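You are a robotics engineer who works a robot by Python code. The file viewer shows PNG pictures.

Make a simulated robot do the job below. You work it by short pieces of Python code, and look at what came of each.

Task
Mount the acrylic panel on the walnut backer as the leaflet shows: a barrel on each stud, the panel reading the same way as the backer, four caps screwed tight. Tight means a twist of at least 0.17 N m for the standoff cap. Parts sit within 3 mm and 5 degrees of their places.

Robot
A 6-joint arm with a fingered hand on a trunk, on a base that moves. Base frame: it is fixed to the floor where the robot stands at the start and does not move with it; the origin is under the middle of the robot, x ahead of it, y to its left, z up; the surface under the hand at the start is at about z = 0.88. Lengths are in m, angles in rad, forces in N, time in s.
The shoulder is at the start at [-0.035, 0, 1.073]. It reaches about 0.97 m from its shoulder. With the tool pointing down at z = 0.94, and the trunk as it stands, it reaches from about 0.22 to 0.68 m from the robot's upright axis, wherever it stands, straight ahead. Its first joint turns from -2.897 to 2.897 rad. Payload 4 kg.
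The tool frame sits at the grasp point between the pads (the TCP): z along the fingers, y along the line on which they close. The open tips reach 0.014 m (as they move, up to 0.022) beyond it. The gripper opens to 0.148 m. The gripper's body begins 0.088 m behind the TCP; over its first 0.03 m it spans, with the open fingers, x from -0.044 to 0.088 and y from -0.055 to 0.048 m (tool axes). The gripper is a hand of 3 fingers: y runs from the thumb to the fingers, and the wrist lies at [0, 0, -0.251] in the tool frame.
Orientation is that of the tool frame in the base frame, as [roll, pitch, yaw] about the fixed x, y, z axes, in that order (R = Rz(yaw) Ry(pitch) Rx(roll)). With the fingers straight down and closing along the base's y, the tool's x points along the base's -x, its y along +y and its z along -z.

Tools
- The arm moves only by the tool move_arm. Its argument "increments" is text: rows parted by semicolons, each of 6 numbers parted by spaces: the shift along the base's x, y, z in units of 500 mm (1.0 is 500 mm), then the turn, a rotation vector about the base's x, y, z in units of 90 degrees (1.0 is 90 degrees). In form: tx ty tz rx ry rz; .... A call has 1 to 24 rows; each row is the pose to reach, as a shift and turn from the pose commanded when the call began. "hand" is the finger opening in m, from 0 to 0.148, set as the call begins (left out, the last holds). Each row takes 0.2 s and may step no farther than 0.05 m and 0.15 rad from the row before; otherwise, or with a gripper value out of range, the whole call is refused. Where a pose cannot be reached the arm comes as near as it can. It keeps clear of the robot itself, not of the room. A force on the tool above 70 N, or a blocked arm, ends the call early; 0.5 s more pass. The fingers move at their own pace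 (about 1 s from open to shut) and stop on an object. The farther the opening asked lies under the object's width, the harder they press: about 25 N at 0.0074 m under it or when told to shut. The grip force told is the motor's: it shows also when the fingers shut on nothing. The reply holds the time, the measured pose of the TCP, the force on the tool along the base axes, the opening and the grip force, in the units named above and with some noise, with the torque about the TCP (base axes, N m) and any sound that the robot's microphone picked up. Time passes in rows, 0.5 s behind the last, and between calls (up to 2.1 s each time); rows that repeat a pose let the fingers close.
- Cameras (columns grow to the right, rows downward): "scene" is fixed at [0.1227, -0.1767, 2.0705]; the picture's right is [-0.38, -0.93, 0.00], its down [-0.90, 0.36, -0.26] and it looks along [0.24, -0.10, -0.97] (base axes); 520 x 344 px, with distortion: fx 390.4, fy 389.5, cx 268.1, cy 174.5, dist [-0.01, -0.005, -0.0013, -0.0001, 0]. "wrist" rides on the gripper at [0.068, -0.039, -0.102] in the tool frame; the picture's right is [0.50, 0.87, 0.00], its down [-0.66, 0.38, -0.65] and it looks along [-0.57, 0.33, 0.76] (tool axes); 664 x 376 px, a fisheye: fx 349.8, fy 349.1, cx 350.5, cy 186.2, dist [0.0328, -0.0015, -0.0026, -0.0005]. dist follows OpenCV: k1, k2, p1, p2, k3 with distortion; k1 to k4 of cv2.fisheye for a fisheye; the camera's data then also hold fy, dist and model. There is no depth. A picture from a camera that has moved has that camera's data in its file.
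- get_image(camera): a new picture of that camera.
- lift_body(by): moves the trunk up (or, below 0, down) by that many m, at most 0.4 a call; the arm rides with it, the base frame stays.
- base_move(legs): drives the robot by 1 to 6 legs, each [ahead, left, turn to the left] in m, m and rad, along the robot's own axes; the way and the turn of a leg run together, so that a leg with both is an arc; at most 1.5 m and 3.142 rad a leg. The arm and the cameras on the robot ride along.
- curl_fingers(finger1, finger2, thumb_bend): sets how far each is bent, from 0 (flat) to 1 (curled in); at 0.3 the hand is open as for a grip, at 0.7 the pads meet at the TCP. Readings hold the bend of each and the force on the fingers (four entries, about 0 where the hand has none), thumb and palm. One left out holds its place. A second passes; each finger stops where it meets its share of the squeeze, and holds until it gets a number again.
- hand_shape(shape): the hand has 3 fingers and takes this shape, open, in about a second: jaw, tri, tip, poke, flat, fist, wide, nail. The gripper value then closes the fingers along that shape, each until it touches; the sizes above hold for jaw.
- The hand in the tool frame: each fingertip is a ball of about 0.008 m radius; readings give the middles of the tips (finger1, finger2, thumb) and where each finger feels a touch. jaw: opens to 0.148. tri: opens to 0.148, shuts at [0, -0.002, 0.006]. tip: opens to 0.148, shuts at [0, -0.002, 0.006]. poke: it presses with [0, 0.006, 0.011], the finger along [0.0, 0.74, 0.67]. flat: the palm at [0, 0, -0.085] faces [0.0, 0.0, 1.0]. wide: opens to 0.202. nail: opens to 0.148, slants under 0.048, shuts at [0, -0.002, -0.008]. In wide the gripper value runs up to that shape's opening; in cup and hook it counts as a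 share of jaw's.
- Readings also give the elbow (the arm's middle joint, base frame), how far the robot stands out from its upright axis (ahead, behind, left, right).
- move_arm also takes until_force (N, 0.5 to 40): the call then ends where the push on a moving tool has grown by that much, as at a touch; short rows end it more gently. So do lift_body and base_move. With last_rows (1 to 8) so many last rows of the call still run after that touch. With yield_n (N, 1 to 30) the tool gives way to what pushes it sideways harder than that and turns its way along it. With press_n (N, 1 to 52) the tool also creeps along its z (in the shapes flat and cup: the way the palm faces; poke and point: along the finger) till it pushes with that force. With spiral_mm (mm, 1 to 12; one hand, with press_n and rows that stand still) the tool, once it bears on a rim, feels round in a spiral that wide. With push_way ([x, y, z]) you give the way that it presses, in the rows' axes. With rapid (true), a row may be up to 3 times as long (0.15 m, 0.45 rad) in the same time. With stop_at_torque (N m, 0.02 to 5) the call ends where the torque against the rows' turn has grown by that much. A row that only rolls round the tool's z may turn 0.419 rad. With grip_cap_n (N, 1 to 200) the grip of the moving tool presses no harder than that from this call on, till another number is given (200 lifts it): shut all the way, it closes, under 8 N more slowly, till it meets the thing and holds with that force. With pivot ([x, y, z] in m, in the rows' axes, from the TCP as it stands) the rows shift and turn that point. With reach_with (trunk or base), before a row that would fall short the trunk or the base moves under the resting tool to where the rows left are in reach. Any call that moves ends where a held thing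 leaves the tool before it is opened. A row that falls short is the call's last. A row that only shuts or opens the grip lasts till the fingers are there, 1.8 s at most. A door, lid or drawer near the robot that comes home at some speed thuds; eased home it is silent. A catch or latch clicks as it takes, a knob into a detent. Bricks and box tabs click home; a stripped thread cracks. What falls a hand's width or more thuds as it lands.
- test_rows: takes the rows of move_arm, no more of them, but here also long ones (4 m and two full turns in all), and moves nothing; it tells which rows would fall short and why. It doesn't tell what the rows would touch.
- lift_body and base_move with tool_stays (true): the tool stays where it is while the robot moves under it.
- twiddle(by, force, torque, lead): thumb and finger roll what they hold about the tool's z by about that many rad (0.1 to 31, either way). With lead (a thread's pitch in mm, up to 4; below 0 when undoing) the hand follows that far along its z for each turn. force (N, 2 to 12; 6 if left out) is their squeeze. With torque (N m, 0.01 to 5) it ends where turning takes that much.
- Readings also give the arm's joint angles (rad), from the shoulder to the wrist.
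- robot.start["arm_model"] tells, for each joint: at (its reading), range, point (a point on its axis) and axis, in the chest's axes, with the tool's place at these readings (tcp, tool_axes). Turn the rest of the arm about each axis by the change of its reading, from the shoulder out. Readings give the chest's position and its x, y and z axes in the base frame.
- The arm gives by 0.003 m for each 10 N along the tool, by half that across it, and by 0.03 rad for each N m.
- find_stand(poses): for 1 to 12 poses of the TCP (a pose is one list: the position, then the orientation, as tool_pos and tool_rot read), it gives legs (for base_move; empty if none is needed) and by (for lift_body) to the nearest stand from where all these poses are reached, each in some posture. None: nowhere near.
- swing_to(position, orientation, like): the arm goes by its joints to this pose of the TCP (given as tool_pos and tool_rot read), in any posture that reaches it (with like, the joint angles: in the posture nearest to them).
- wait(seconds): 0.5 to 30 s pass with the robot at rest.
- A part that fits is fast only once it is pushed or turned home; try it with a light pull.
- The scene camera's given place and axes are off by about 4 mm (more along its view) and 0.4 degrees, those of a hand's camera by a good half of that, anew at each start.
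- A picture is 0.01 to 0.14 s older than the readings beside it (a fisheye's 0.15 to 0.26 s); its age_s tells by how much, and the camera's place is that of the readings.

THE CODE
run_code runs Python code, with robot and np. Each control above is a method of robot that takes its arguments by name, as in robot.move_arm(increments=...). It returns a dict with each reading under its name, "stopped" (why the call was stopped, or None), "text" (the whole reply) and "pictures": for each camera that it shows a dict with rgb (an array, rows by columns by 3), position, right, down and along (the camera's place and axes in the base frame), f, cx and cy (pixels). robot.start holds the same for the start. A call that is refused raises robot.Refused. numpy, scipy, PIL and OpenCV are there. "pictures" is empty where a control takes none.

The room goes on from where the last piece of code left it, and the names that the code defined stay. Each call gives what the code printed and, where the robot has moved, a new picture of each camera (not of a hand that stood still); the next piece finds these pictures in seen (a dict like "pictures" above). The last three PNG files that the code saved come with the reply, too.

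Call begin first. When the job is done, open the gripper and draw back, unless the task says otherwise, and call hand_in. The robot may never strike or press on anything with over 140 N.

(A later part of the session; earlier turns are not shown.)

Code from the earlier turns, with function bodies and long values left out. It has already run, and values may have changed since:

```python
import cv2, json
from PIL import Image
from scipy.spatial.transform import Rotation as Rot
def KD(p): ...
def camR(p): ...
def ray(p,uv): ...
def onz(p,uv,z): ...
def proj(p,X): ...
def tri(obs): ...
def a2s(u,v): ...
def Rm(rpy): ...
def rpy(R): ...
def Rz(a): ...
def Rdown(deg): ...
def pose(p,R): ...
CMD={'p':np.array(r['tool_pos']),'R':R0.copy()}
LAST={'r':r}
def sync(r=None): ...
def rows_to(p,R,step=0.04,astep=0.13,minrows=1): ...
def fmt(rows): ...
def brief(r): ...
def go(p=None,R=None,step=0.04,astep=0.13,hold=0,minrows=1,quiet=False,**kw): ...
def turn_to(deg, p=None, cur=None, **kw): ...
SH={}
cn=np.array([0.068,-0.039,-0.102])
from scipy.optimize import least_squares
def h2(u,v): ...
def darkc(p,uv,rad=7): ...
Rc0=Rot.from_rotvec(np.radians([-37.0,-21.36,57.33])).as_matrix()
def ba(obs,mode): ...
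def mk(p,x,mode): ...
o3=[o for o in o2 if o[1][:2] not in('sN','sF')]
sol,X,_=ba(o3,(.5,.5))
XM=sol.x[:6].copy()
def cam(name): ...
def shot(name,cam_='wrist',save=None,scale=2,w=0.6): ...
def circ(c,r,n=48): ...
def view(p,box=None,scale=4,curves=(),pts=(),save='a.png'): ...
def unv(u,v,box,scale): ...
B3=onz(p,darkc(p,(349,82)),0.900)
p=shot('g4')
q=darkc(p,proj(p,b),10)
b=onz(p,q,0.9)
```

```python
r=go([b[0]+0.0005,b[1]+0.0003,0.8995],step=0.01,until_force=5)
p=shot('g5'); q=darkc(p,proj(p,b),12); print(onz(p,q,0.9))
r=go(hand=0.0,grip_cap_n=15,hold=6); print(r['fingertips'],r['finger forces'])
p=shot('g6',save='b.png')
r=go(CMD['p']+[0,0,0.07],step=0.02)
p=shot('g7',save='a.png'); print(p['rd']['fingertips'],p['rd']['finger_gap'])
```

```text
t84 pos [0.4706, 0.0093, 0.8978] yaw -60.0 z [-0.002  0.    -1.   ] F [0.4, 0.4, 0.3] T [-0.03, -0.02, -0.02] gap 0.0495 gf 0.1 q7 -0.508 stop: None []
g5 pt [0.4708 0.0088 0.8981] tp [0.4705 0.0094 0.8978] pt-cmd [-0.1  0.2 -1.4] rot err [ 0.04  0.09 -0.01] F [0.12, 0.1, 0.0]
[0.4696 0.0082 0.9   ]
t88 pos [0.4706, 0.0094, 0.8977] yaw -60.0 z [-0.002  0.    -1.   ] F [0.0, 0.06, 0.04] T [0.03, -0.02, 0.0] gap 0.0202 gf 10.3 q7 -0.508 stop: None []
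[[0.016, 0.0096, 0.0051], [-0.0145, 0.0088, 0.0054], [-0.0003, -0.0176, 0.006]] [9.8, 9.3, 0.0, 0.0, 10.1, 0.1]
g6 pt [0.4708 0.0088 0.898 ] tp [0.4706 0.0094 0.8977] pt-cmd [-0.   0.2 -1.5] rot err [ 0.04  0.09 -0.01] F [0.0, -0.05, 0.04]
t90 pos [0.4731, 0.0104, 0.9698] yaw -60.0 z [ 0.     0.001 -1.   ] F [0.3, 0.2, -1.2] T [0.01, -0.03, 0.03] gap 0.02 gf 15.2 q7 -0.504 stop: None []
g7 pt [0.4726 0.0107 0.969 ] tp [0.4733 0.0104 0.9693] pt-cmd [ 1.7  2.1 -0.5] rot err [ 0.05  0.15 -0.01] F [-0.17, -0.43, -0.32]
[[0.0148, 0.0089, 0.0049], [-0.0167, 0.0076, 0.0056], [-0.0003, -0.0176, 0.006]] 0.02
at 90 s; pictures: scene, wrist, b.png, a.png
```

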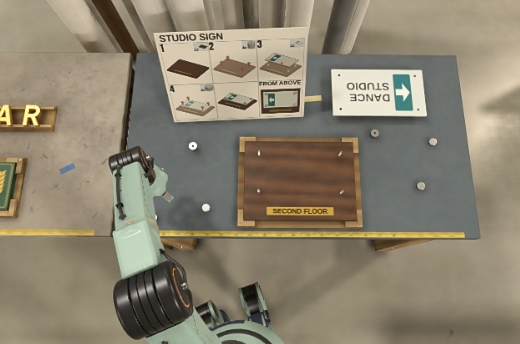

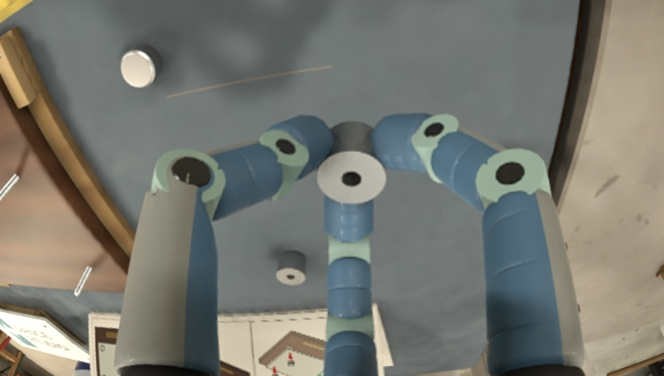

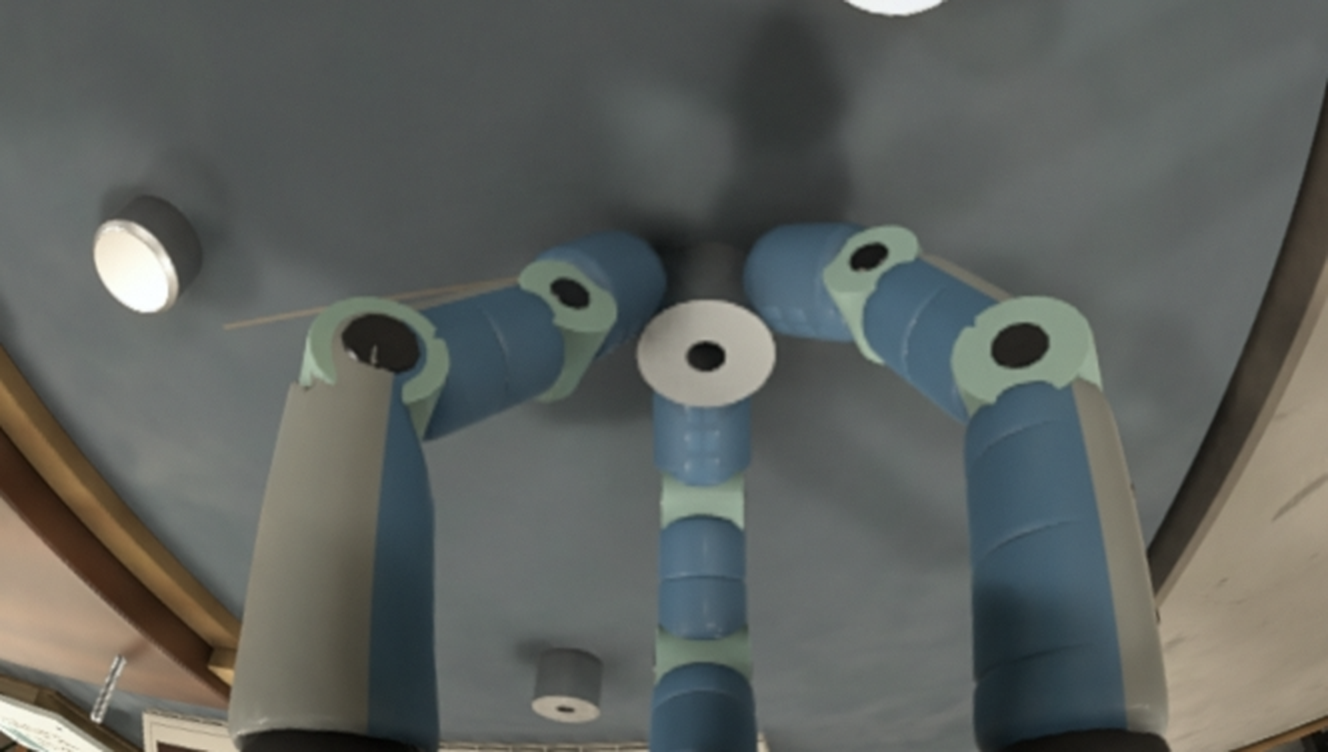

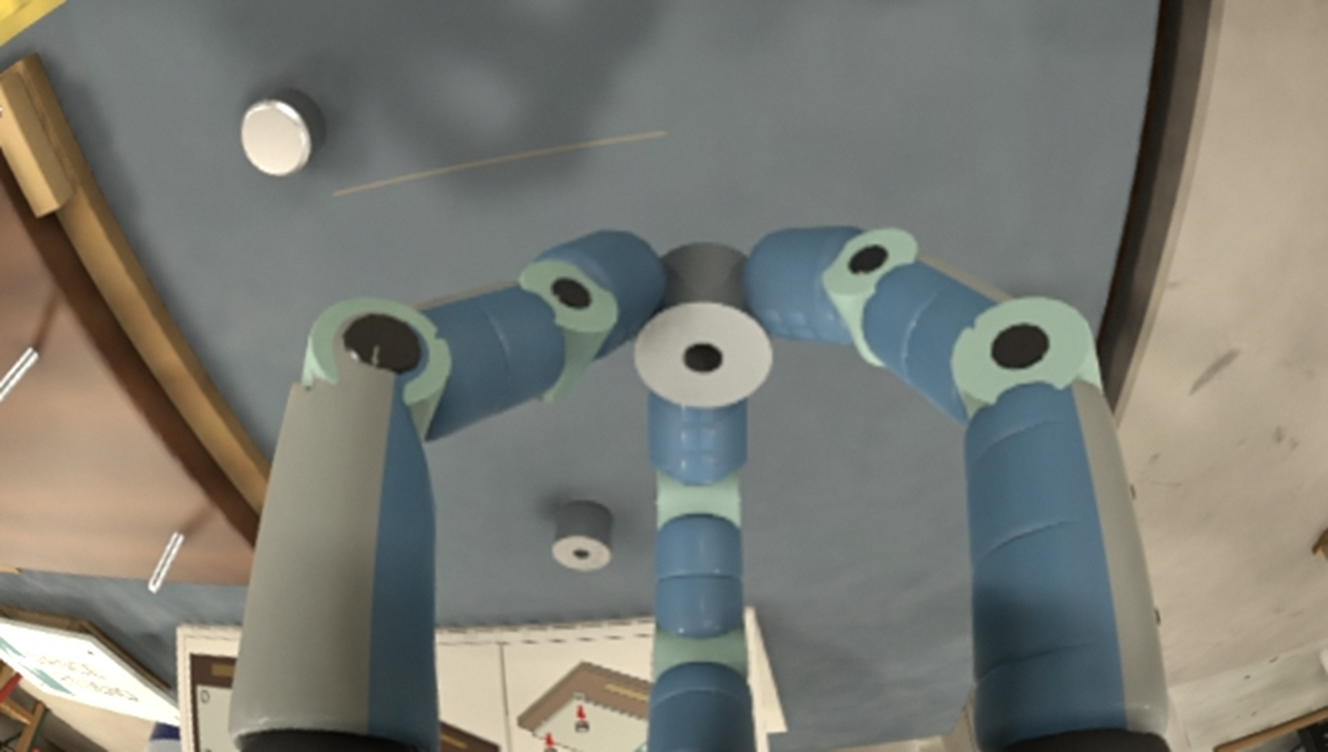

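```python
from scipy.ndimage import map_coordinates, gaussian_filter
def edges(p,P,sign,rng=3.0,sig=0.6,center=None):
    g=gaussian_filter(p['rgb'].astype(float).mean(2),sig)
    uv=proj(p,P); t=np.gradient(uv,axis=0); n=np.c_[t[:,1],-t[:,0]]; n/=np.linalg.norm(n,axis=1)[:,None]
    c=uv.mean(0) if center is None else center; n*=np.sign(((uv-c)*n).sum(1))[:,None]
    ss=np.arange(-rng,rng+.01,0.1); Q=uv[:,None]+n[:,None]*ss[None,:,None]
    v=map_coordinates(g,[Q[...,1],Q[...,0]],order=3,mode='nearest'); d=np.gradient(v,axis=1)*10
    d=np.abs(d) if sign==0 else d*sign
    i=d.argmax(1); return uv+n*ss[i][:,None],n,d.max(1)
def toolcam(p):
    q=dict(p); q['position']=cn+XM[:3]; q['right'],q['down'],q['along']=(Rc0@Rot.from_rotvec(XM[3:6]).as_matrix()).T; return q
def circ3(c,r,tilt=(0,0),n=48):
    t=np.linspace(0,2*np.pi,n,endpoint=False); return np.array(c)+Rot.from_rotvec([tilt[0],tilt[1],0]).apply(r*np.c_[np.cos(t),np.sin(t),0*t])
def fit_held(p,z=-0.002,r0=0.0125,rh=0.0035,free='r'):
    q=toolcam(p); x=np.array([0,0,z,0,0,r0,rh]); 
    h=darkc(q,proj(q,x[:3]),12); x[:3]=onz(q,h,z)
    for rng in (4,2,1.5):
        E=[edges(q,circ3(x[:3],x[5],x[3:5]),-1,rng),edges(q,circ3(x[:3],x[6],x[3:5]),1,rng)]
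        def f(y):
            out=[((proj(q,circ3(y[:3],y[5+i],y[3:5]))-e[0])*e[1]).sum(1)*(e[2]>4) for i,e in enumerate(E)]
            return np.r_[out[0],out[1],((y[2]-z) if free=='r' else (y[5]-r0))*1e5]
        so=least_squares(f,x,loss='soft_l1',f_scale=0.3,x_scale=[1e-3]*3+[.01]*2+[1e-3]*2); x=so.x
    ax=Rot.from_rotvec([x[3],x[4],0]).apply([0,0,1]); 
    print('held top',x[:3]*1000,'tilt',np.degrees(x[3:5]),'r',x[5:]*1000,'rms %.2f'%so.fun.std(),'bottom',(x[:3]+0.02*ax)*1000)
    return x
for k in('g5','g6','g7'): fit_held(SH[k])
sNL=np.array([0.375,-0.261,0.937])
turn_to(-60,[0.40,-0.15,0.99])
turn_to(-60,[sNL[0],sNL[1],0.99]); p=shot('s1'); a1=view(p,(270,10,430,170),5,[circ(sNL,0.003,16),circ(sNL-[0,0,0.03],0.003,16)],save=None)
turn_to(-150,[sNL[0],sNL[1],0.99]); p=shot('s2'); a2=view(p,(270,10,430,170),5,[circ(sNL,0.003,16),circ(sNL-[0,0,0.03],0.003,16)],save=None)
Image.fromarray(np.hstack([a1,a2])).save('a.png'); fit_held(p)
```

```text
held top [ 0.0802 -1.3071 -2.    ] tilt [ 0.2458 -0.7678] r [12.7406  3.5571] rms 0.16 bottom [-0.1878 -1.3929 17.998 ]
held top [-0.05   1.433 -2.   ] tilt [ 0.1452 -0.3368] r [12.8795  3.5887] rms 0.13 bottom [-0.1676  1.3823 17.9996]
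held top [-0.6645  1.1032 -2.    ] tilt [-0.6836  1.4047] r [12.874   3.5889] rms 0.17 bottom [-0.1742  1.3418 17.9926]
t92 pos [0.4004, -0.147, 0.9896] yaw -60.0 z [-0.001  0.003 -1.   ] F [-0.3, -0.5, -0.4] T [-0.01, 0.0, 0.03] gap 0.0194 gf 14.8 q7 -0.916 stop: None []
t93 pos [0.3759, -0.2621, 0.9899] yaw -60.0 z [-0.003  0.002 -1.   ] F [-0.4, 0.7, -0.6] T [0.01, 0.0, -0.02] gap 0.0195 gf 15.5 q7 -1.194 stop: None []
s1 pt [ 0.3754 -0.2618  0.9898] tp [ 0.376  -0.2616  0.9898] pt-cmd [ 0.4 -0.8 -0.2] rot err [-0.07  0.2  -0.  ] F [-0.31, 0.03, -0.7]
t96 pos [0.3763, -0.2611, 0.9903] yaw -150.1 z [-0.002 -0.002 -1.   ] F [0.5, -0.9, -0.4] T [-0.01, 0.01, 0.01] gap 0.0189 gf 15.1 q7 0.387 stop: None []
s2 pt [ 0.3761 -0.2612  0.9897] tp [ 0.3763 -0.2611  0.9903] pt-cmd [ 1.1 -0.2 -0.3] rot err [-0.14 -0.05 -0.02] F [-0.08, 0.14, -0.68]
held top [-0.1256  1.5196 -2.    ] tilt [-0.2007  0.5577] r [12.869   3.5816] rms 0.15 bottom [ 0.069   1.5897 17.9989]
at 97 s; pictures: scene, wrist, a.png
```

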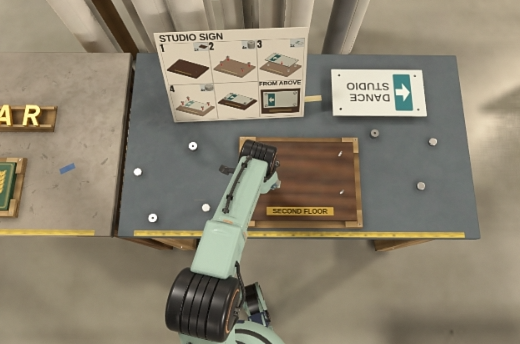

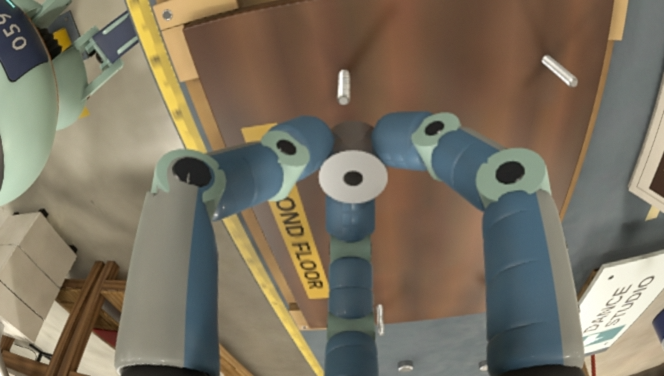

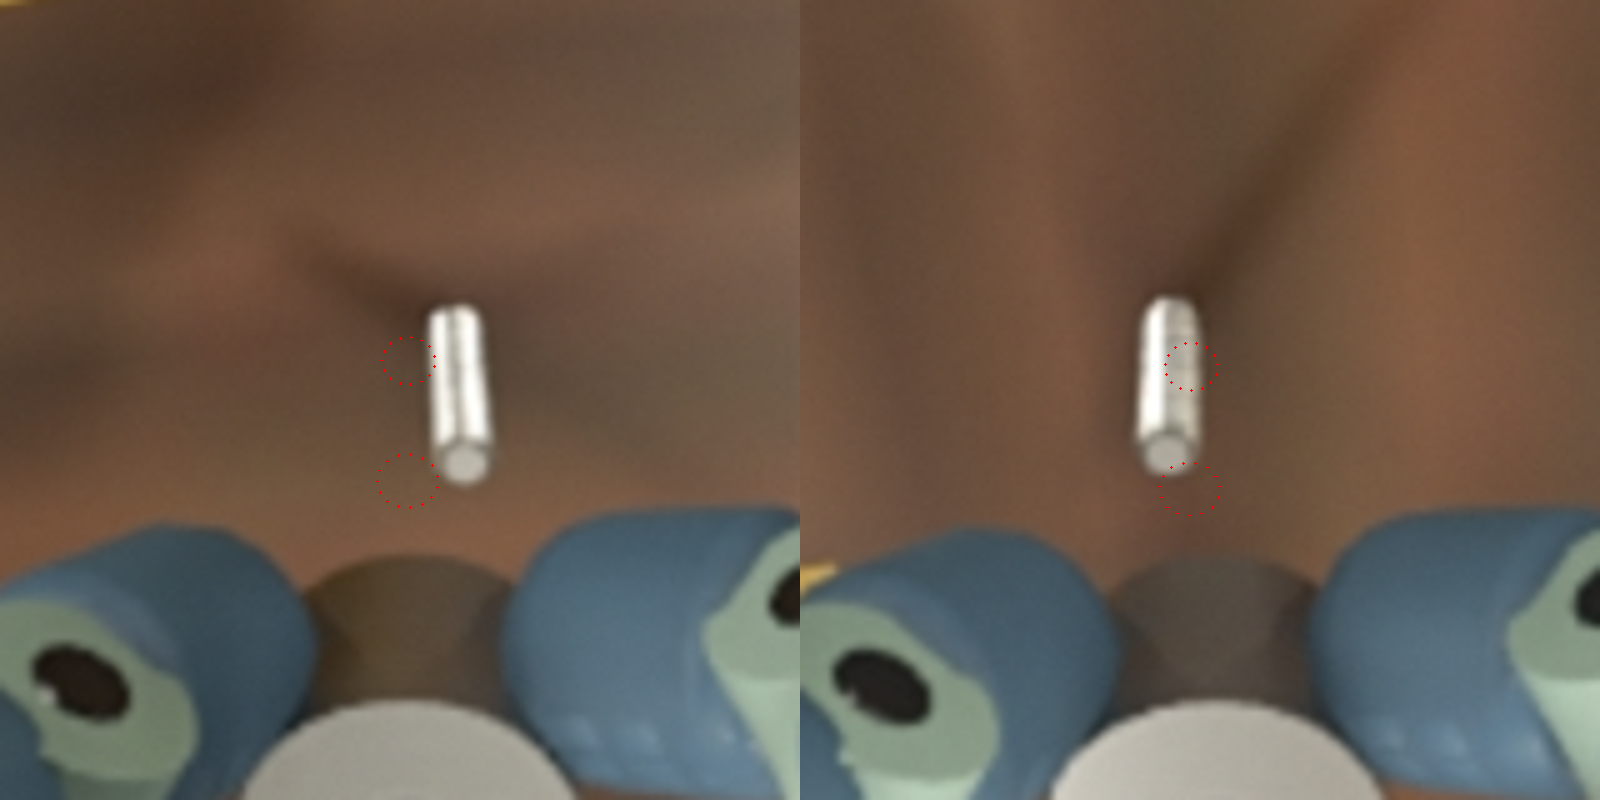

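```python
bx=(270,10,430,170)
t1=unv(464,464,bx,5); t2=unv(368,454,bx,5)
sNL,res=tri([(cam('s1'),t1),(cam('s2'),t2)]); print(sNL,res)
ims=[]
for k in ['c0','c1','c2','c3','s1','s2']:
    p=cam(k); u,v=proj(p,sNL-[0,0,0.015]).astype(int)
    ims.append(view(p,(u-30,v-30,u+30,v+30),8,[circ(sNL,0.0021,16),circ(sNL-[0,0,0.035],0.003,16)],save=None))
Image.fromarray(np.vstack([np.hstack(ims[:3]),np.hstack(ims[3:])])).save('a.png')
```

```text
[ 0.3755 -0.2553  0.9387] [array([-0.7,  0.8]), array([-0.7, -0.8])]
at 97 s; pictures: a.png
```

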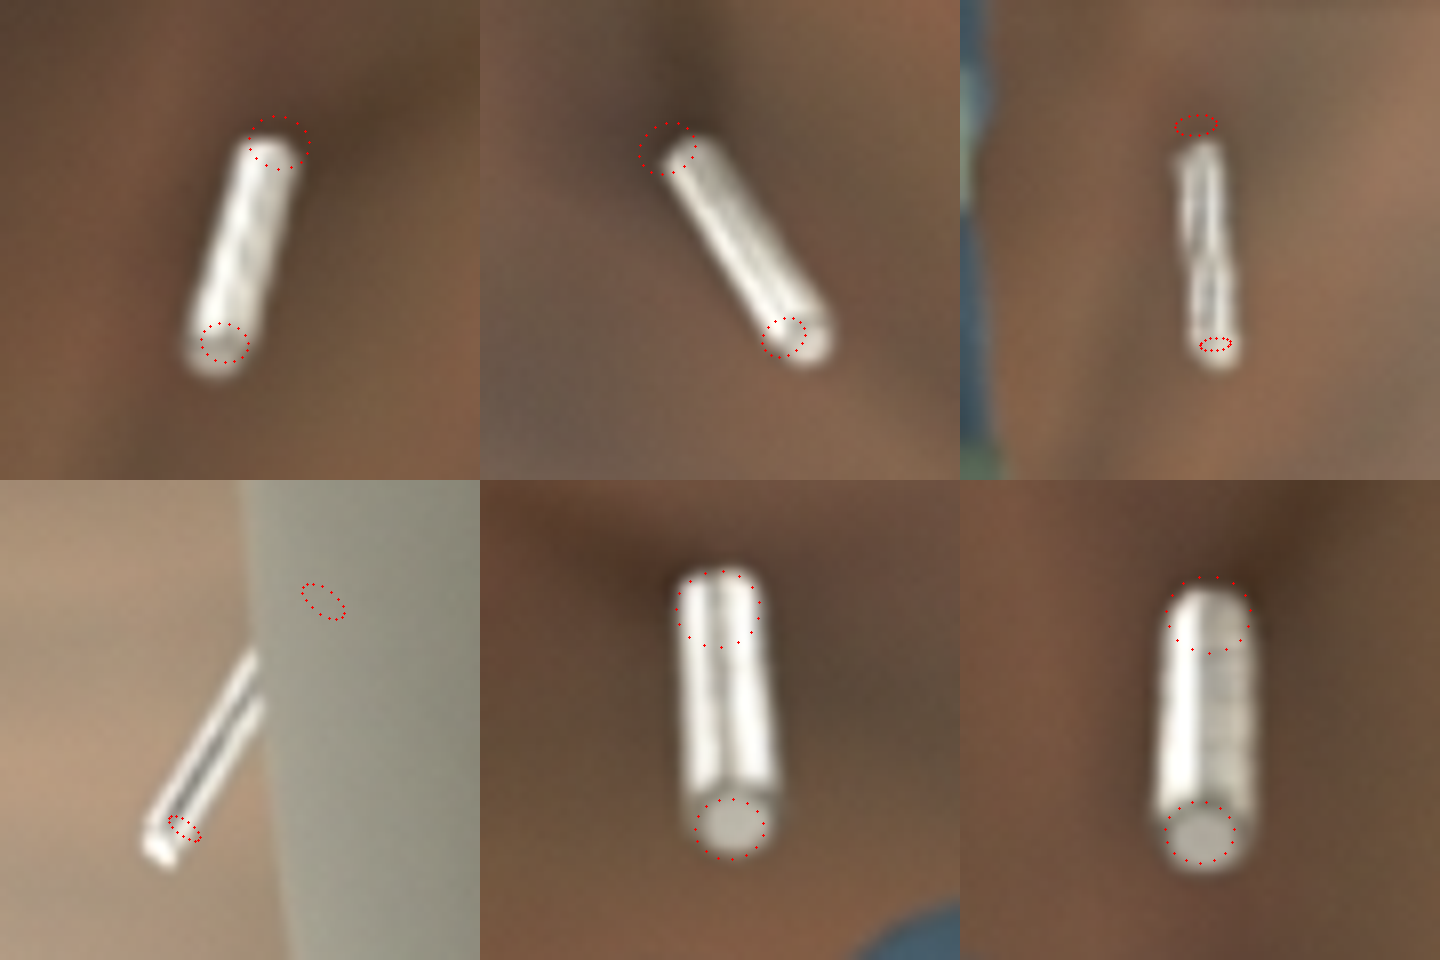

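```python
def tri_xy(obs):
    A=[];bb=[]
    for p,uv in obs:
        d=ray(p,uv); n=np.array([-d[1],d[0]]); n/=np.linalg.norm(n); A.append(n); bb.append(n@p['position'][:2])
    xy=np.linalg.lstsq(np.array(A),np.array(bb),rcond=None)[0]
    zs=[p['position'][2]+ray(p,uv)[2]*np.linalg.norm(xy-p['position'][:2])/np.linalg.norm(ray(p,uv)[:2]) for p,uv in obs]
    return xy,zs
print(tri_xy([(cam('s1'),t1),(cam('s2'),t2)]))
def hover(target,off,name,n=2,tol=0.0004,z=None):
    # bring the tool point `off` (tool frame) to target, using the mean reading
    go(np.array(target)-CMD['R']@off,quiet=True,step=0.02)
    for i in range(n+1):
        p=shot(name); e=np.array(target)-(p['pt']+p['Rt']@off); print('  e',np.round(e*1000,1))
        if np.linalg.norm(e[:2])<tol and abs(e[2])<0.001 or i==n: break
        go(CMD['p']+e,quiet=True)
    return p
off=np.array([0,0.0015,0.018])
xy,zs=tri_xy([(cam('s1'),t1),(cam('s2'),t2)])
sNL=np.array([xy[0],xy[1],0.940])
p=hover(sNL+[0,0,0.014],off,'h1')
def showstud(p,st,off,save='a.png',bx=(300,60,400,210)):
    ax=[p['pt']+p['Rt']@(off+[0,0,d]) for d in (0,0.01,0.02,0.03,0.04,0.05)]
    return view(p,bx,7,[circ(st,0.0021,16),circ(st-[0,0,0.035],0.003,16)],ax,save=save)
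showstud(p,sNL,off);
```

```text
(array([ 0.3761, -0.2552]), [np.float64(0.9371095146945903), np.float64(0.9402974199032298)])
h1 pt [ 0.3765 -0.2527  0.9715] tp [ 0.3764 -0.253   0.9715] pt-cmd [ 1.2  1.1 -0.5] rot err [-0.06 -0.07  0.1 ] F [0.18, -0.21, -0.81]
  e [-1.2 -1.1  0.5]
h1 pt [ 0.3743 -0.2542  0.9724] tp [ 0.3751 -0.2547  0.972 ] pt-cmd [ 0.2  0.8 -0.1] rot err [-0.15  0.01  0.08] F [0.35, 0.22, -0.51]
  e [ 1.1  0.4 -0.4]
h1 pt [ 0.3755 -0.2538  0.9725] tp [ 0.3754 -0.2539  0.9728] pt-cmd [0.3 0.8 0.4] rot err [-0.04 -0.07  0.11] F [0.23, -0.57, -0.74]
  e [-0.2 -0.1 -0.5]
at 101 s; pictures: scene, wrist, a.png
```

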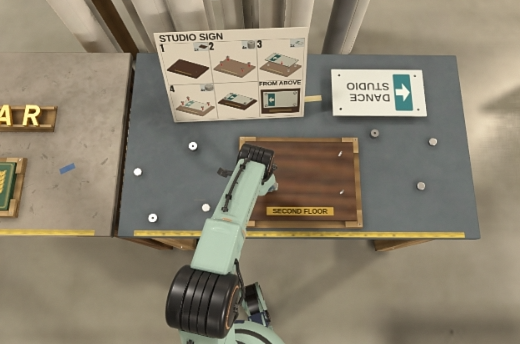

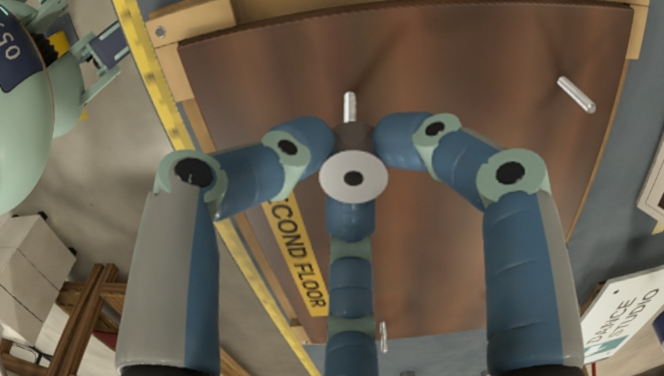

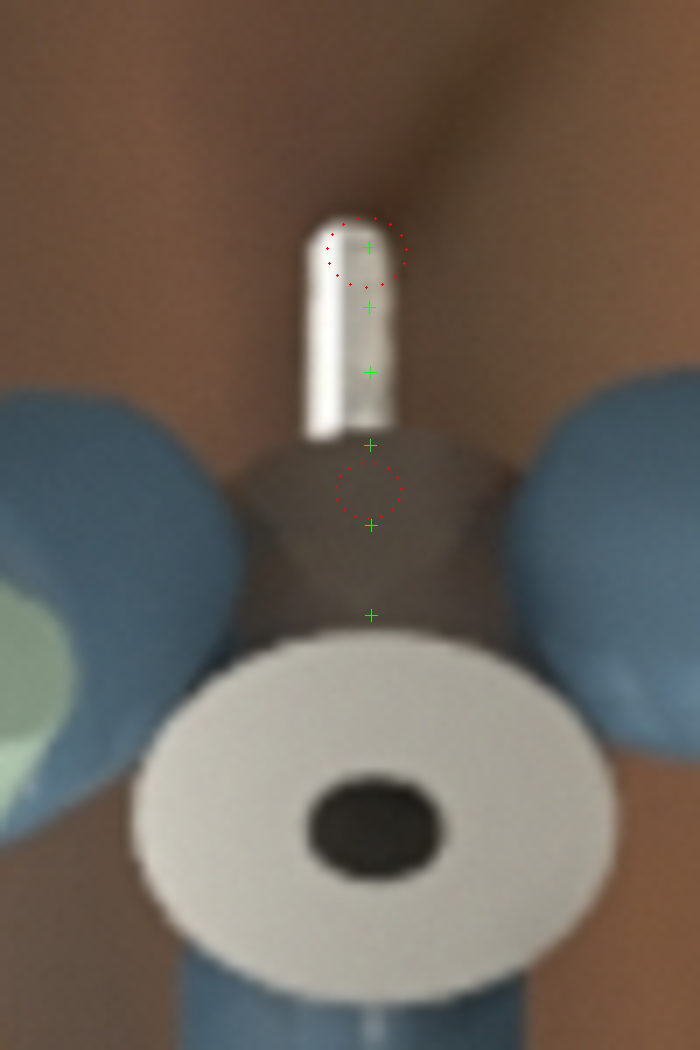

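```python
ZB=0.9045
def fit_stud(p,st,zb=None,ztop=0.922,rs=0.003):
    zb=zb or ZB; x=np.array(st[:2],float)
    def model(x):
        d=x-p['position'][:2]; d/=np.linalg.norm(d); n=np.array([-d[1],d[0]])
        zz=np.linspace(zb+0.004,ztop,10)
        L=np.c_[np.tile(x+rs*n,(10,1)),zz]; R_=np.c_[np.tile(x-rs*n,(10,1)),zz]
        t=np.linspace(-0.9,0.9,7); A=np.c_[x-rs*(np.cos(t)[:,None]*d+np.sin(t)[:,None]*n),np.full(7,zb)]
        return L,R_,A
    # coarse: bright blob
    g=p['rgb'].astype(float); m=g.min(2)
    u0=proj(p,[x[0],x[1],(zb+ztop)/2]); best=None
    for dx in np.arange(-0.006,0.0061,0.0005):
        for dy in np.arange(-0.006,0.0061,0.0005):
            L,R_,A=model(x+[dx,dy]); c=(L+R_)/2
            ins=np.vstack([c,c+(L-c)*0.6,c+(R_-c)*0.6]+[np.r_[x+[dx,dy],zb][None]]*5)
            out=np.vstack([c+(L-c)*1.6,c+(R_-c)*1.6]+[np.r_[x+[dx,dy],zb]+(A-np.r_[x+[dx,dy],zb])*1.6]*2)
            sc=map_coordinates(m,proj(p,ins).T[::-1],order=1).mean()-map_coordinates(m,proj(p,out).T[::-1],order=1).mean()
            if best is None or sc>best[0]: best=(sc,x+[dx,dy])
    x=best[1]; pp=dict(p); pp['rgb']=np.minimum(m,150)[...,None]
    for rng in (2,1.5):
        c=proj(p,[x[0],x[1],zb+0.008]); E=[edges(pp,M,-1,rng,center=c) for M in model(x)]
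        f=lambda y:np.concatenate([((proj(p,M)-e[0])*e[1]).sum(1)+y[2] for M,e in zip(model(y[:2]),E)])
        so=least_squares(f,np.r_[x,0],loss='soft_l1',f_scale=0.3,x_scale=[1e-3,1e-3,1]); x=so.x[:2]
    print('  stud',x,'score %.0f bloom %.2f rms %.2f'%(best[0],so.x[2],so.fun.std()))
    return x
for k in('s1','s2','h1'): fit_stud(cam(k),sNL)
def vservo(st,off,name,ztcp,n=3,tol=0.0004,zb=None,ztop=0.922):
    for i in range(n+1):
        p=shot(name); xy=fit_stud(p,st,zb,ztop); st=np.r_[xy,st[2]]
        e=xy-(p['pt']+p['Rt']@off)[:2]; print('  e',np.round(e*1000,1))
        if np.linalg.norm(e)<tol or i==n: break
        go([CMD['p'][0]+e[0],CMD['p'][1]+e[1],ztcp],quiet=True)
    return p,st,e
p,st,e=vservo(sNL,off,'h1',0.966)
showstud(p,st,off);
```

```text
stud [ 0.3751 -0.2549] score 158 bloom 0.09 rms 0.16
  stud [ 0.3751 -0.2561] score 139 bloom 0.37 rms 0.17
  stud [ 0.3746 -0.2549] score 141 bloom 0.06 rms 0.17
h1 pt [ 0.3754 -0.2537  0.9725] tp [ 0.3753 -0.2539  0.9728] pt-cmd [0.3 0.8 0.4] rot err [-0.04 -0.07  0.11] F [-0.22, 0.14, -0.92]
  stud [ 0.3745 -0.255 ] score 151 bloom 0.15 rms 0.18
  e [-1.7  0.1]
h1 pt [ 0.375  -0.2542  0.9664] tp [ 0.3755 -0.2549  0.9676] pt-cmd [1.5 0.3 0.4] rot err [-0.12 -0.14  0.1 ] F [0.3, 0.13, -0.93]
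  stud [ 0.3749 -0.2561] score 151 bloom 0.33 rms 0.17
  e [-0.8 -0.6]
h1 pt [ 0.3738 -0.2541  0.9668] tp [ 0.3739 -0.2542  0.9676] pt-cmd [1.2 0.9 0.8] rot err [-0.13 -0.08  0.09] F [0.26, -0.46, -1.28]
  stud [ 0.3748 -0.2558] score 154 bloom 0.42 rms 0.15
  e [ 0.3 -0.4]
h1 pt [ 0.3738 -0.2541  0.9668] tp [ 0.3739 -0.2542  0.9676] pt-cmd [0.9 1.3 0.8] rot err [-0.16 -0.03  0.09] F [-0.11, 0.4, -0.44]
  stud [ 0.3748 -0.2558] score 151 bloom 0.36 rms 0.15
  e [ 0.2 -0.3]
at 105 s; pictures: scene, wrist, a.png
```

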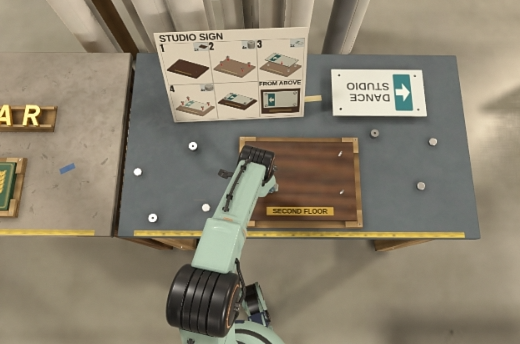

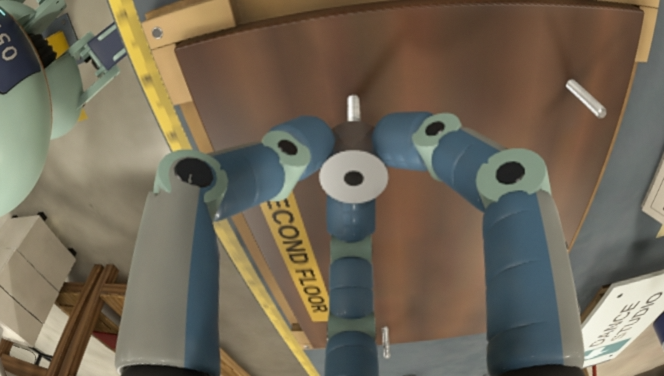

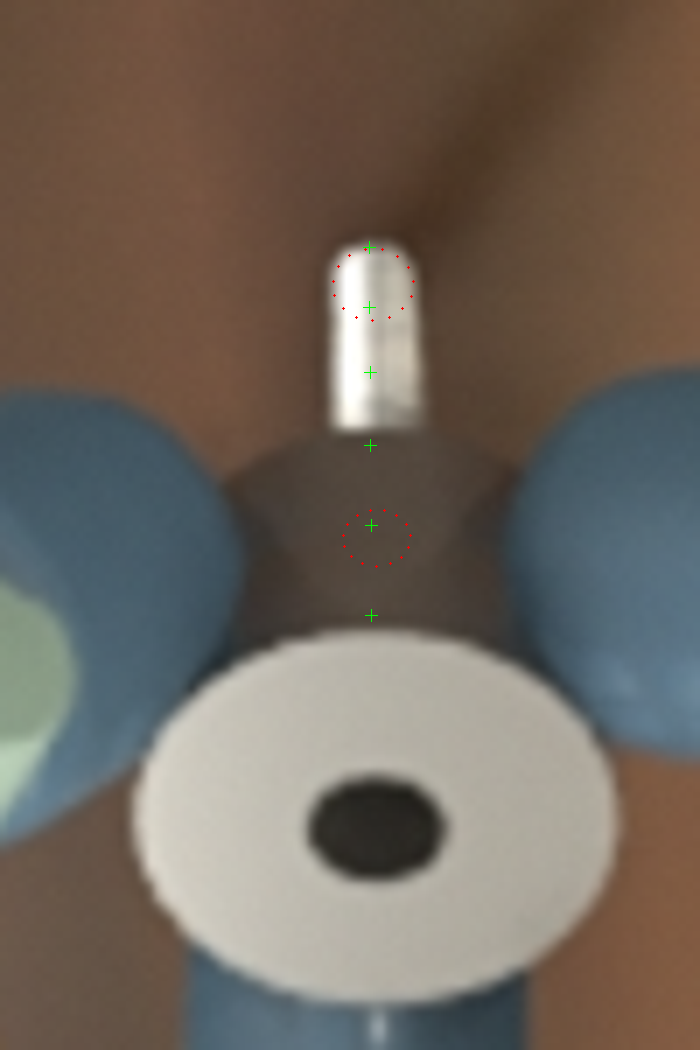

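```python
r=go([CMD['p'][0],CMD['p'][1],0.948],step=0.002,until_force=4)
p=shot('i1',save='a.png'); fit_held(p);
```

```text
t108 pos [0.373, -0.2543, 0.947] yaw -149.9 z [-0.001 -0.001 -1.   ] F [1.3, -0.3, -1.2] T [0.0, -0.02, -0.02] gap 0.0196 gf 15.1 q7 0.386 stop: None []
i1 pt [ 0.3732 -0.2545  0.9469] tp [ 0.373  -0.2543  0.947 ] pt-cmd [ 0.3  1.  -1.1] rot err [-0.12 -0.03  0.07] F [0.59, 0.05, -0.27]
held top [ 0.0878  2.3021 -2.    ] tilt [0.9077 0.8104] r [12.8657  3.5742] rms 0.15 bottom [ 0.3707  1.9853 17.9955]
at 109 s; pictures: scene, wrist, a.png
```

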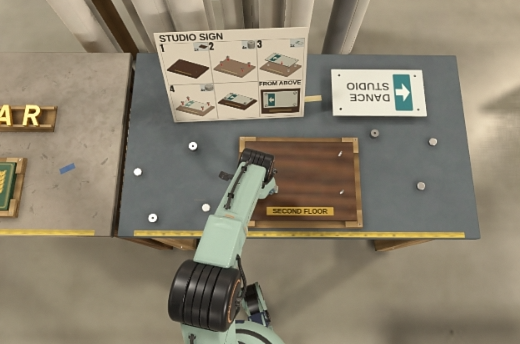

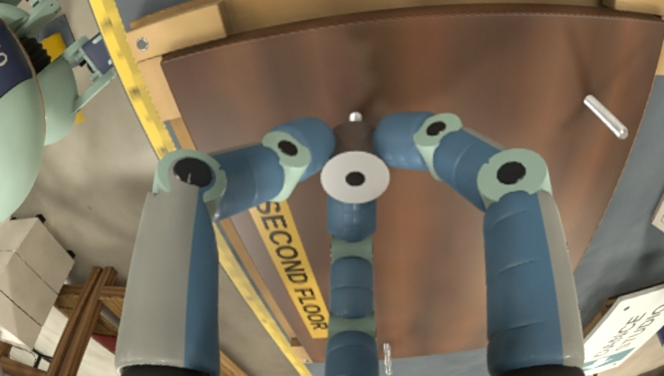

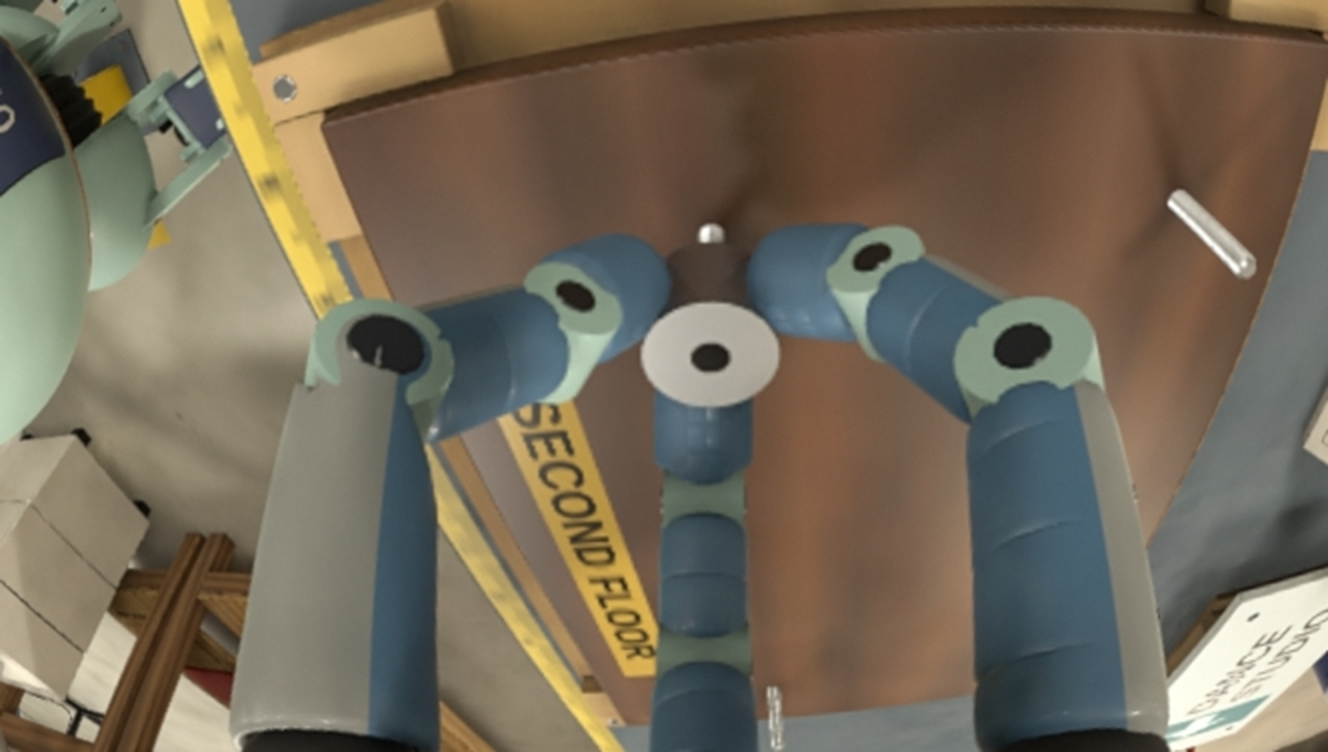

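```python
r=go([CMD['p'][0]+0.0004,CMD['p'][1],0.918],step=0.002,until_force=5)
p=shot('i2',save='b.png'); fit_held(p);
if r['stopped'] and r['tool_pos'][2]<0.927:
    go(hand=0.045,hold=5); go(CMD['p']+[0,0,0.065],step=0.02); shot('i3',save='a.png')
```

```text
t112 pos [0.3744, -0.2547, 0.9252] yaw -149.9 z [ 0.    -0.003 -1.   ] F [0.2, 0.9, 1.8] T [-0.01, -0.02, 0.0] gap 0.0198 gf 14.9 q7 0.382 stop: stopped in row 16: the force on the tool changed by as much as was asked; the commanded pose now lies on the row's line, as far along as the tool got []
i2 pt [ 0.3749 -0.2547  0.9242] tp [ 0.3744 -0.2547  0.9252] pt-cmd [ 0.5  0.  -1. ] rot err [-0.01 -0.02 -0.07] F [0.14, -0.55, 1.23]
held top [-0.9788  0.9538 -2.    ] tilt [-13.6756  -6.0917] r [11.3932  2.182 ] rms 0.80 bottom [-3.0812  5.6734 17.3211]
t115 pos [0.3744, -0.2547, 0.9249] yaw -149.9 z [ 0.002 -0.002 -1.   ] F [-0.07, 0.1, 0.3] T [-0.01, 0.01, 0.0] gap 0.0455 gf 0.0 q7 0.382 stop: None []
t116 pos [0.3746, -0.2542, 0.9902] yaw -149.9 z [ 0.002 -0.002 -1.   ] F [-0.1, 0.9, 0.6] T [0.04, 0.0, 0.0] gap 0.0455 gf 0.0 q7 0.391 stop: None []
i3 pt [ 0.3735 -0.2546  0.9896] tp [ 0.3739 -0.2543  0.99  ] pt-cmd [-0.9  0.1 -0.6] rot err [ 0.04 -0.08 -0.06] F [-0.01, 0.04, 0.56]
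at 117 s; pictures: scene, wrist, b.png, a.png
```

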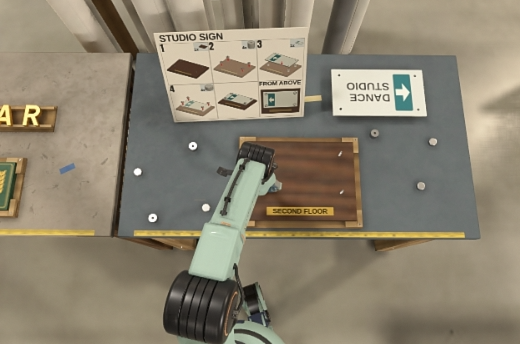

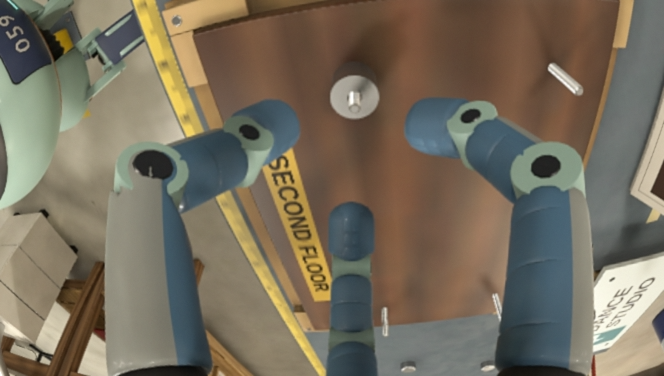

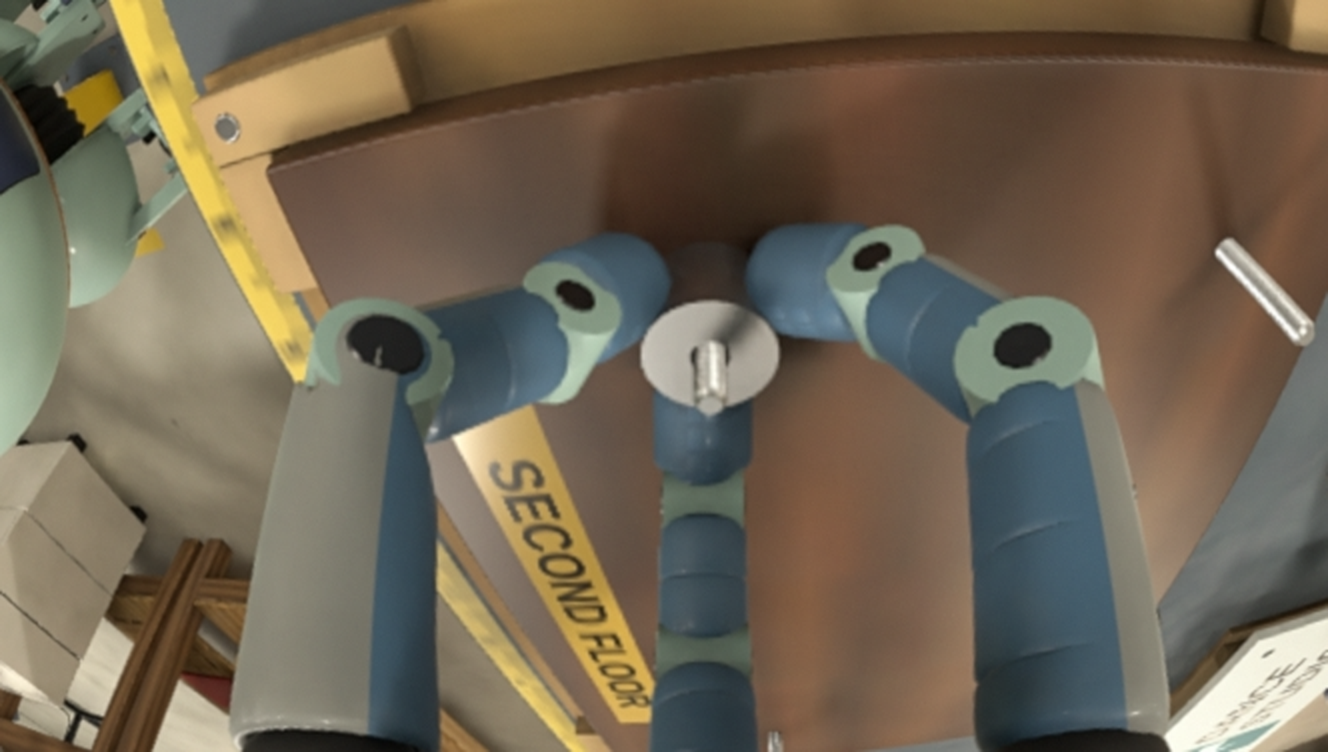

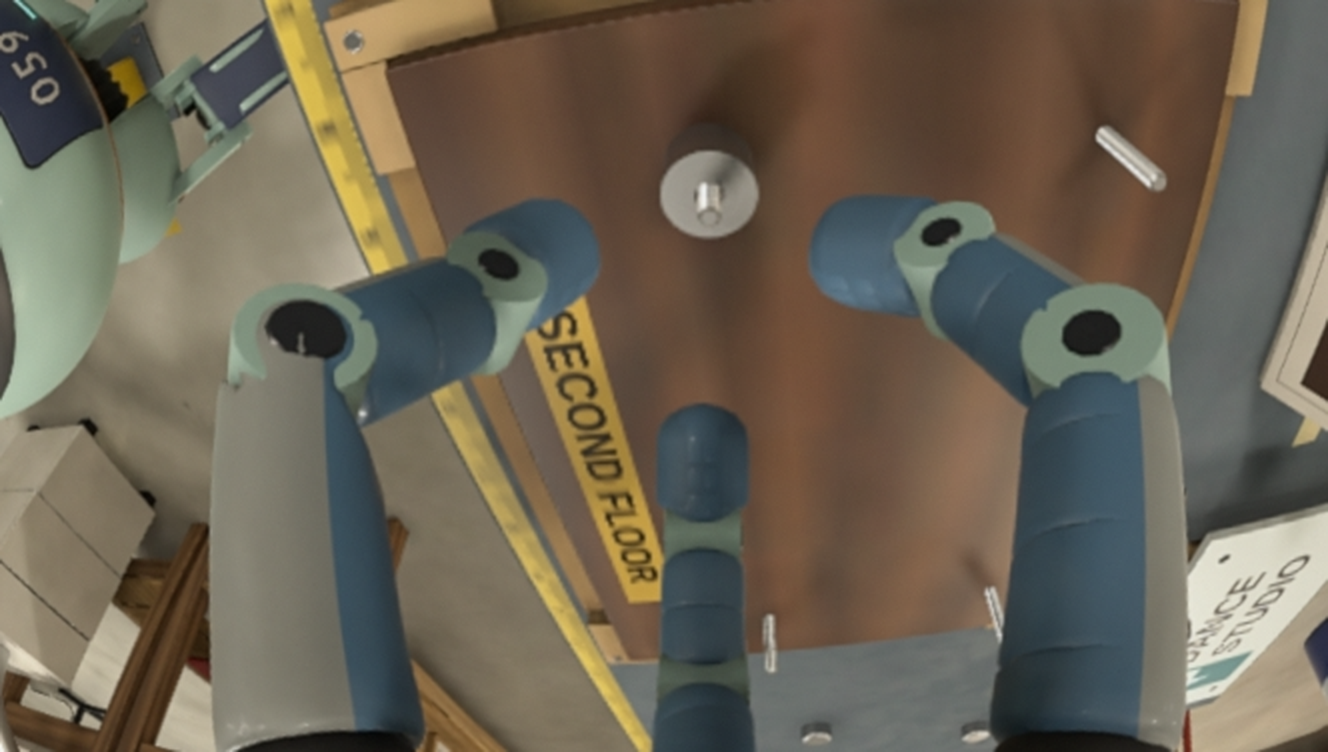

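```python
ZB=0.9058
def locate_barrel(p,b,rad):
    q0=proj(p,b); q=darkc(p,q0,rad); nb=onz(p,q,0.9)
    g=p['rgb'].astype(float).mean(2)
    ring=map_coordinates(g,proj(p,circ(nb,0.008,16)).T[::-1],order=1); c=map_coordinates(g,q[::-1,None],order=1)[0]
    print('  barrel',nb,'ring %.0f centre %.0f'%(np.median(ring),c))
    if not(np.median(ring)-c>25 and np.linalg.norm(nb-b)<0.008): raise RuntimeError('barrel not where expected')
    return nb
def pick_barrel(b,yaw):
    b=np.array([b[0],b[1],0.9])
    turn_to(yaw,[b[0],b[1],0.99],hand=0.05)
    go([b[0],b[1],0.955],quiet=True)
    p=shot('g3'); b=locate_barrel(p,b,9)
    go([b[0],b[1],0.925],quiet=True)
    p=shot('g4'); b=locate_barrel(p,b,11)
    e=b-p['pt']; go([CMD['p'][0]+e[0],CMD['p'][1]+e[1],CMD['p'][2]-(p['pt'][2]-0.898)],step=0.01,until_force=5)
    p=shot('g5'); b=locate_barrel(p,b,13); zt=p['pt'][2]-0.9
    r=go(hand=0.0,grip_cap_n=15,hold=8); print(r['finger forces'])
    r=go([CMD['p'][0],CMD['p'][1],0.99],step=0.02)
    p=shot('g7'); x=fit_held(p,z=zt)
    return x
xh=pick_barrel(X['B2'],-100)
```

```text
t119 pos [0.4183, 0.0706, 0.9886] yaw -100.1 z [-0.005  0.001 -1.   ] F [0.5, 0.1, 0.4] T [0.01, 0.03, 0.03] gap 0.0505 gf 0.1 q7 0.361 stop: None []
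g3 pt [0.4173 0.0706 0.9529] tp [0.4173 0.0706 0.9533] pt-cmd [-3.9  2.  -2.1] rot err [ 0.05  0.36 -0.2 ] F [-0.07, 0.32, -0.02]
  barrel [0.4208 0.0687 0.9   ] ring 151 centre 62
g4 pt [0.4179 0.0702 0.9219] tp [0.4172 0.0699 0.9219] pt-cmd [-2.9  1.5 -3.1] rot err [ 0.1   0.29 -0.24] F [0.06, 0.03, 0.4]
  barrel [0.4223 0.0688 0.9   ] ring 133 centre 50
t123 pos [0.4249, 0.068, 0.8976] yaw -100.3 z [-0.004  0.002 -1.   ] F [0.4, 0.0, 1.1] T [-0.01, -0.01, 0.0] gap 0.0505 gf 0.0 q7 0.354 stop: None []
g5 pt [0.424  0.0682 0.8979] tp [0.4247 0.068  0.8978] pt-cmd [-1.2  0.9 -3.2] rot err [ 0.11  0.29 -0.23] F [0.0, -0.24, -0.17]
  barrel [0.4214 0.0687 0.9   ] ring 189 centre 53
t126 pos [0.4247, 0.068, 0.8975] yaw -100.2 z [-0.004  0.002 -1.   ] F [0.05, -0.18, -0.13] T [0.01, -0.01, -0.02] gap 0.02 gf 10.4 q7 0.354 stop: None []
[9.0, 10.0, 0.1, 0.0, 9.9, 0.1]
t128 pos [0.4257, 0.0693, 0.9879] yaw -100.2 z [-0.004  0.002 -1.   ] F [0.6, -0.4, -0.4] T [0.02, -0.01, 0.0] gap 0.0201 gf 15.1 q7 0.353 stop: None []
g7 pt [0.4251 0.0694 0.9876] tp [0.4259 0.0692 0.9876] pt-cmd [-0.   2.2 -2.4] rot err [ 0.13  0.3  -0.26] F [-0.03, 0.31, -0.47]
held top [ 0.8021  0.5764 -2.0523] tilt [0.0613 0.7237] r [12.8244  3.5826] rms 0.19 bottom [ 1.0548  0.555  17.9461]
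at 128 s; pictures: scene, wrist
```

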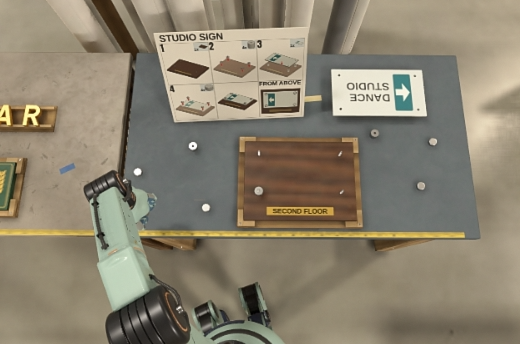

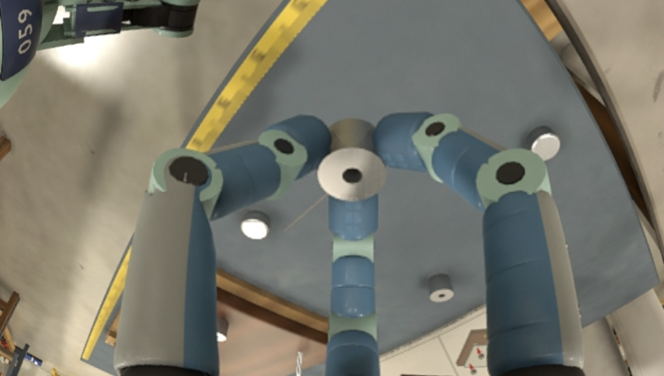

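```python
def sync(r=None,rot=False):
    r=r or LAST['r']; CMD['p']=np.array(r['tool_pos'],float)
    R=Rm(r['tool_rot'])
    if rot or Rot.from_matrix(R@CMD['R'].T).magnitude()>0.012: CMD['R']=R
CMD['R']=Rot.from_rotvec(np.radians([0.05,0.2,-0.2])).as_matrix()@CMD['R']; CMD['p']=CMD['p']+[-0.001,0.001,-0.002]
def held_off(x): return x[:3]+0.02*Rot.from_rotvec([x[3],x[4],0]).apply([0,0,1])
def over_stud(st,yaw,xh):
    st=np.array([st[0],st[1],0.941])
    turn_to(yaw,[st[0],st[1],0.985])
    p=shot('s1'); xy=fit_stud(p,st,ztop=0.93); st[:2]=xy
    off=held_off(fit_held(p,z=xh[2]))
    go([*(CMD['p'][:2]+xy-(p['pt']+p['Rt']@off)[:2]),0.967],quiet=True)
    p,st,e=vservo(st,off,'h1',0.967)
    showstud(p,st,off); return st,e
go([0.36,-0.2,0.995])
sNR,e=over_stud([0.28,-0.487],-130,xh)
```

```text
t130 pos [0.3616, -0.2003, 0.9954] yaw -100.2 z [-0.005  0.003 -1.   ] F [1.0, 0.5, -1.7] T [0.0, 0.0, 0.0] gap 0.0199 gf 15.4 q7 -0.384 stop: None []
t132 pos [0.2793, -0.4892, 0.9873] yaw -130.1 z [-0.004  0.003 -1.   ] F [-0.6, 0.3, -0.6] T [0.0, -0.02, 0.03] gap 0.0195 gf 15.0 q7 -0.408 stop: None []
s1 pt [ 0.2791 -0.4885  0.9867] tp [ 0.2795 -0.4893  0.9871] pt-cmd [-0.9 -1.5  1.7] rot err [-0.04  0.05 -0.03] F [0.14, 0.07, -0.77]
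  stud [ 0.2808 -0.4866] score 117 bloom -0.70 rms 0.37
held top [ 0.9286  1.2158 -2.0523] tilt [-0.0218  0.1355] r [12.7537  3.5859] rms 0.17 bottom [ 0.9759  1.2234 17.9477]
h1 pt [ 0.2805 -0.4869  0.9679] tp [ 0.2809 -0.4871  0.968 ] pt-cmd [ 0.4 -1.9  0.9] rot err [-0.02 -0.    0.  ] F [0.12, -0.07, -0.97]
  stud [ 0.2814 -0.486 ] score 99 bloom -1.02 rms 0.28
  e [-0.7  0.9]
h1 pt [ 0.2803 -0.4846  0.9678] tp [ 0.2811 -0.4856  0.9682] pt-cmd [ 0.8 -0.5  0.8] rot err [-0.    0.05  0.01] F [-0.17, 0.05, -0.89]
  stud [ 0.2818 -0.4848] score 84 bloom -1.20 rms 0.24
  e [-0.  -0.1]
at 135 s; pictures: scene, wrist, a.png
```

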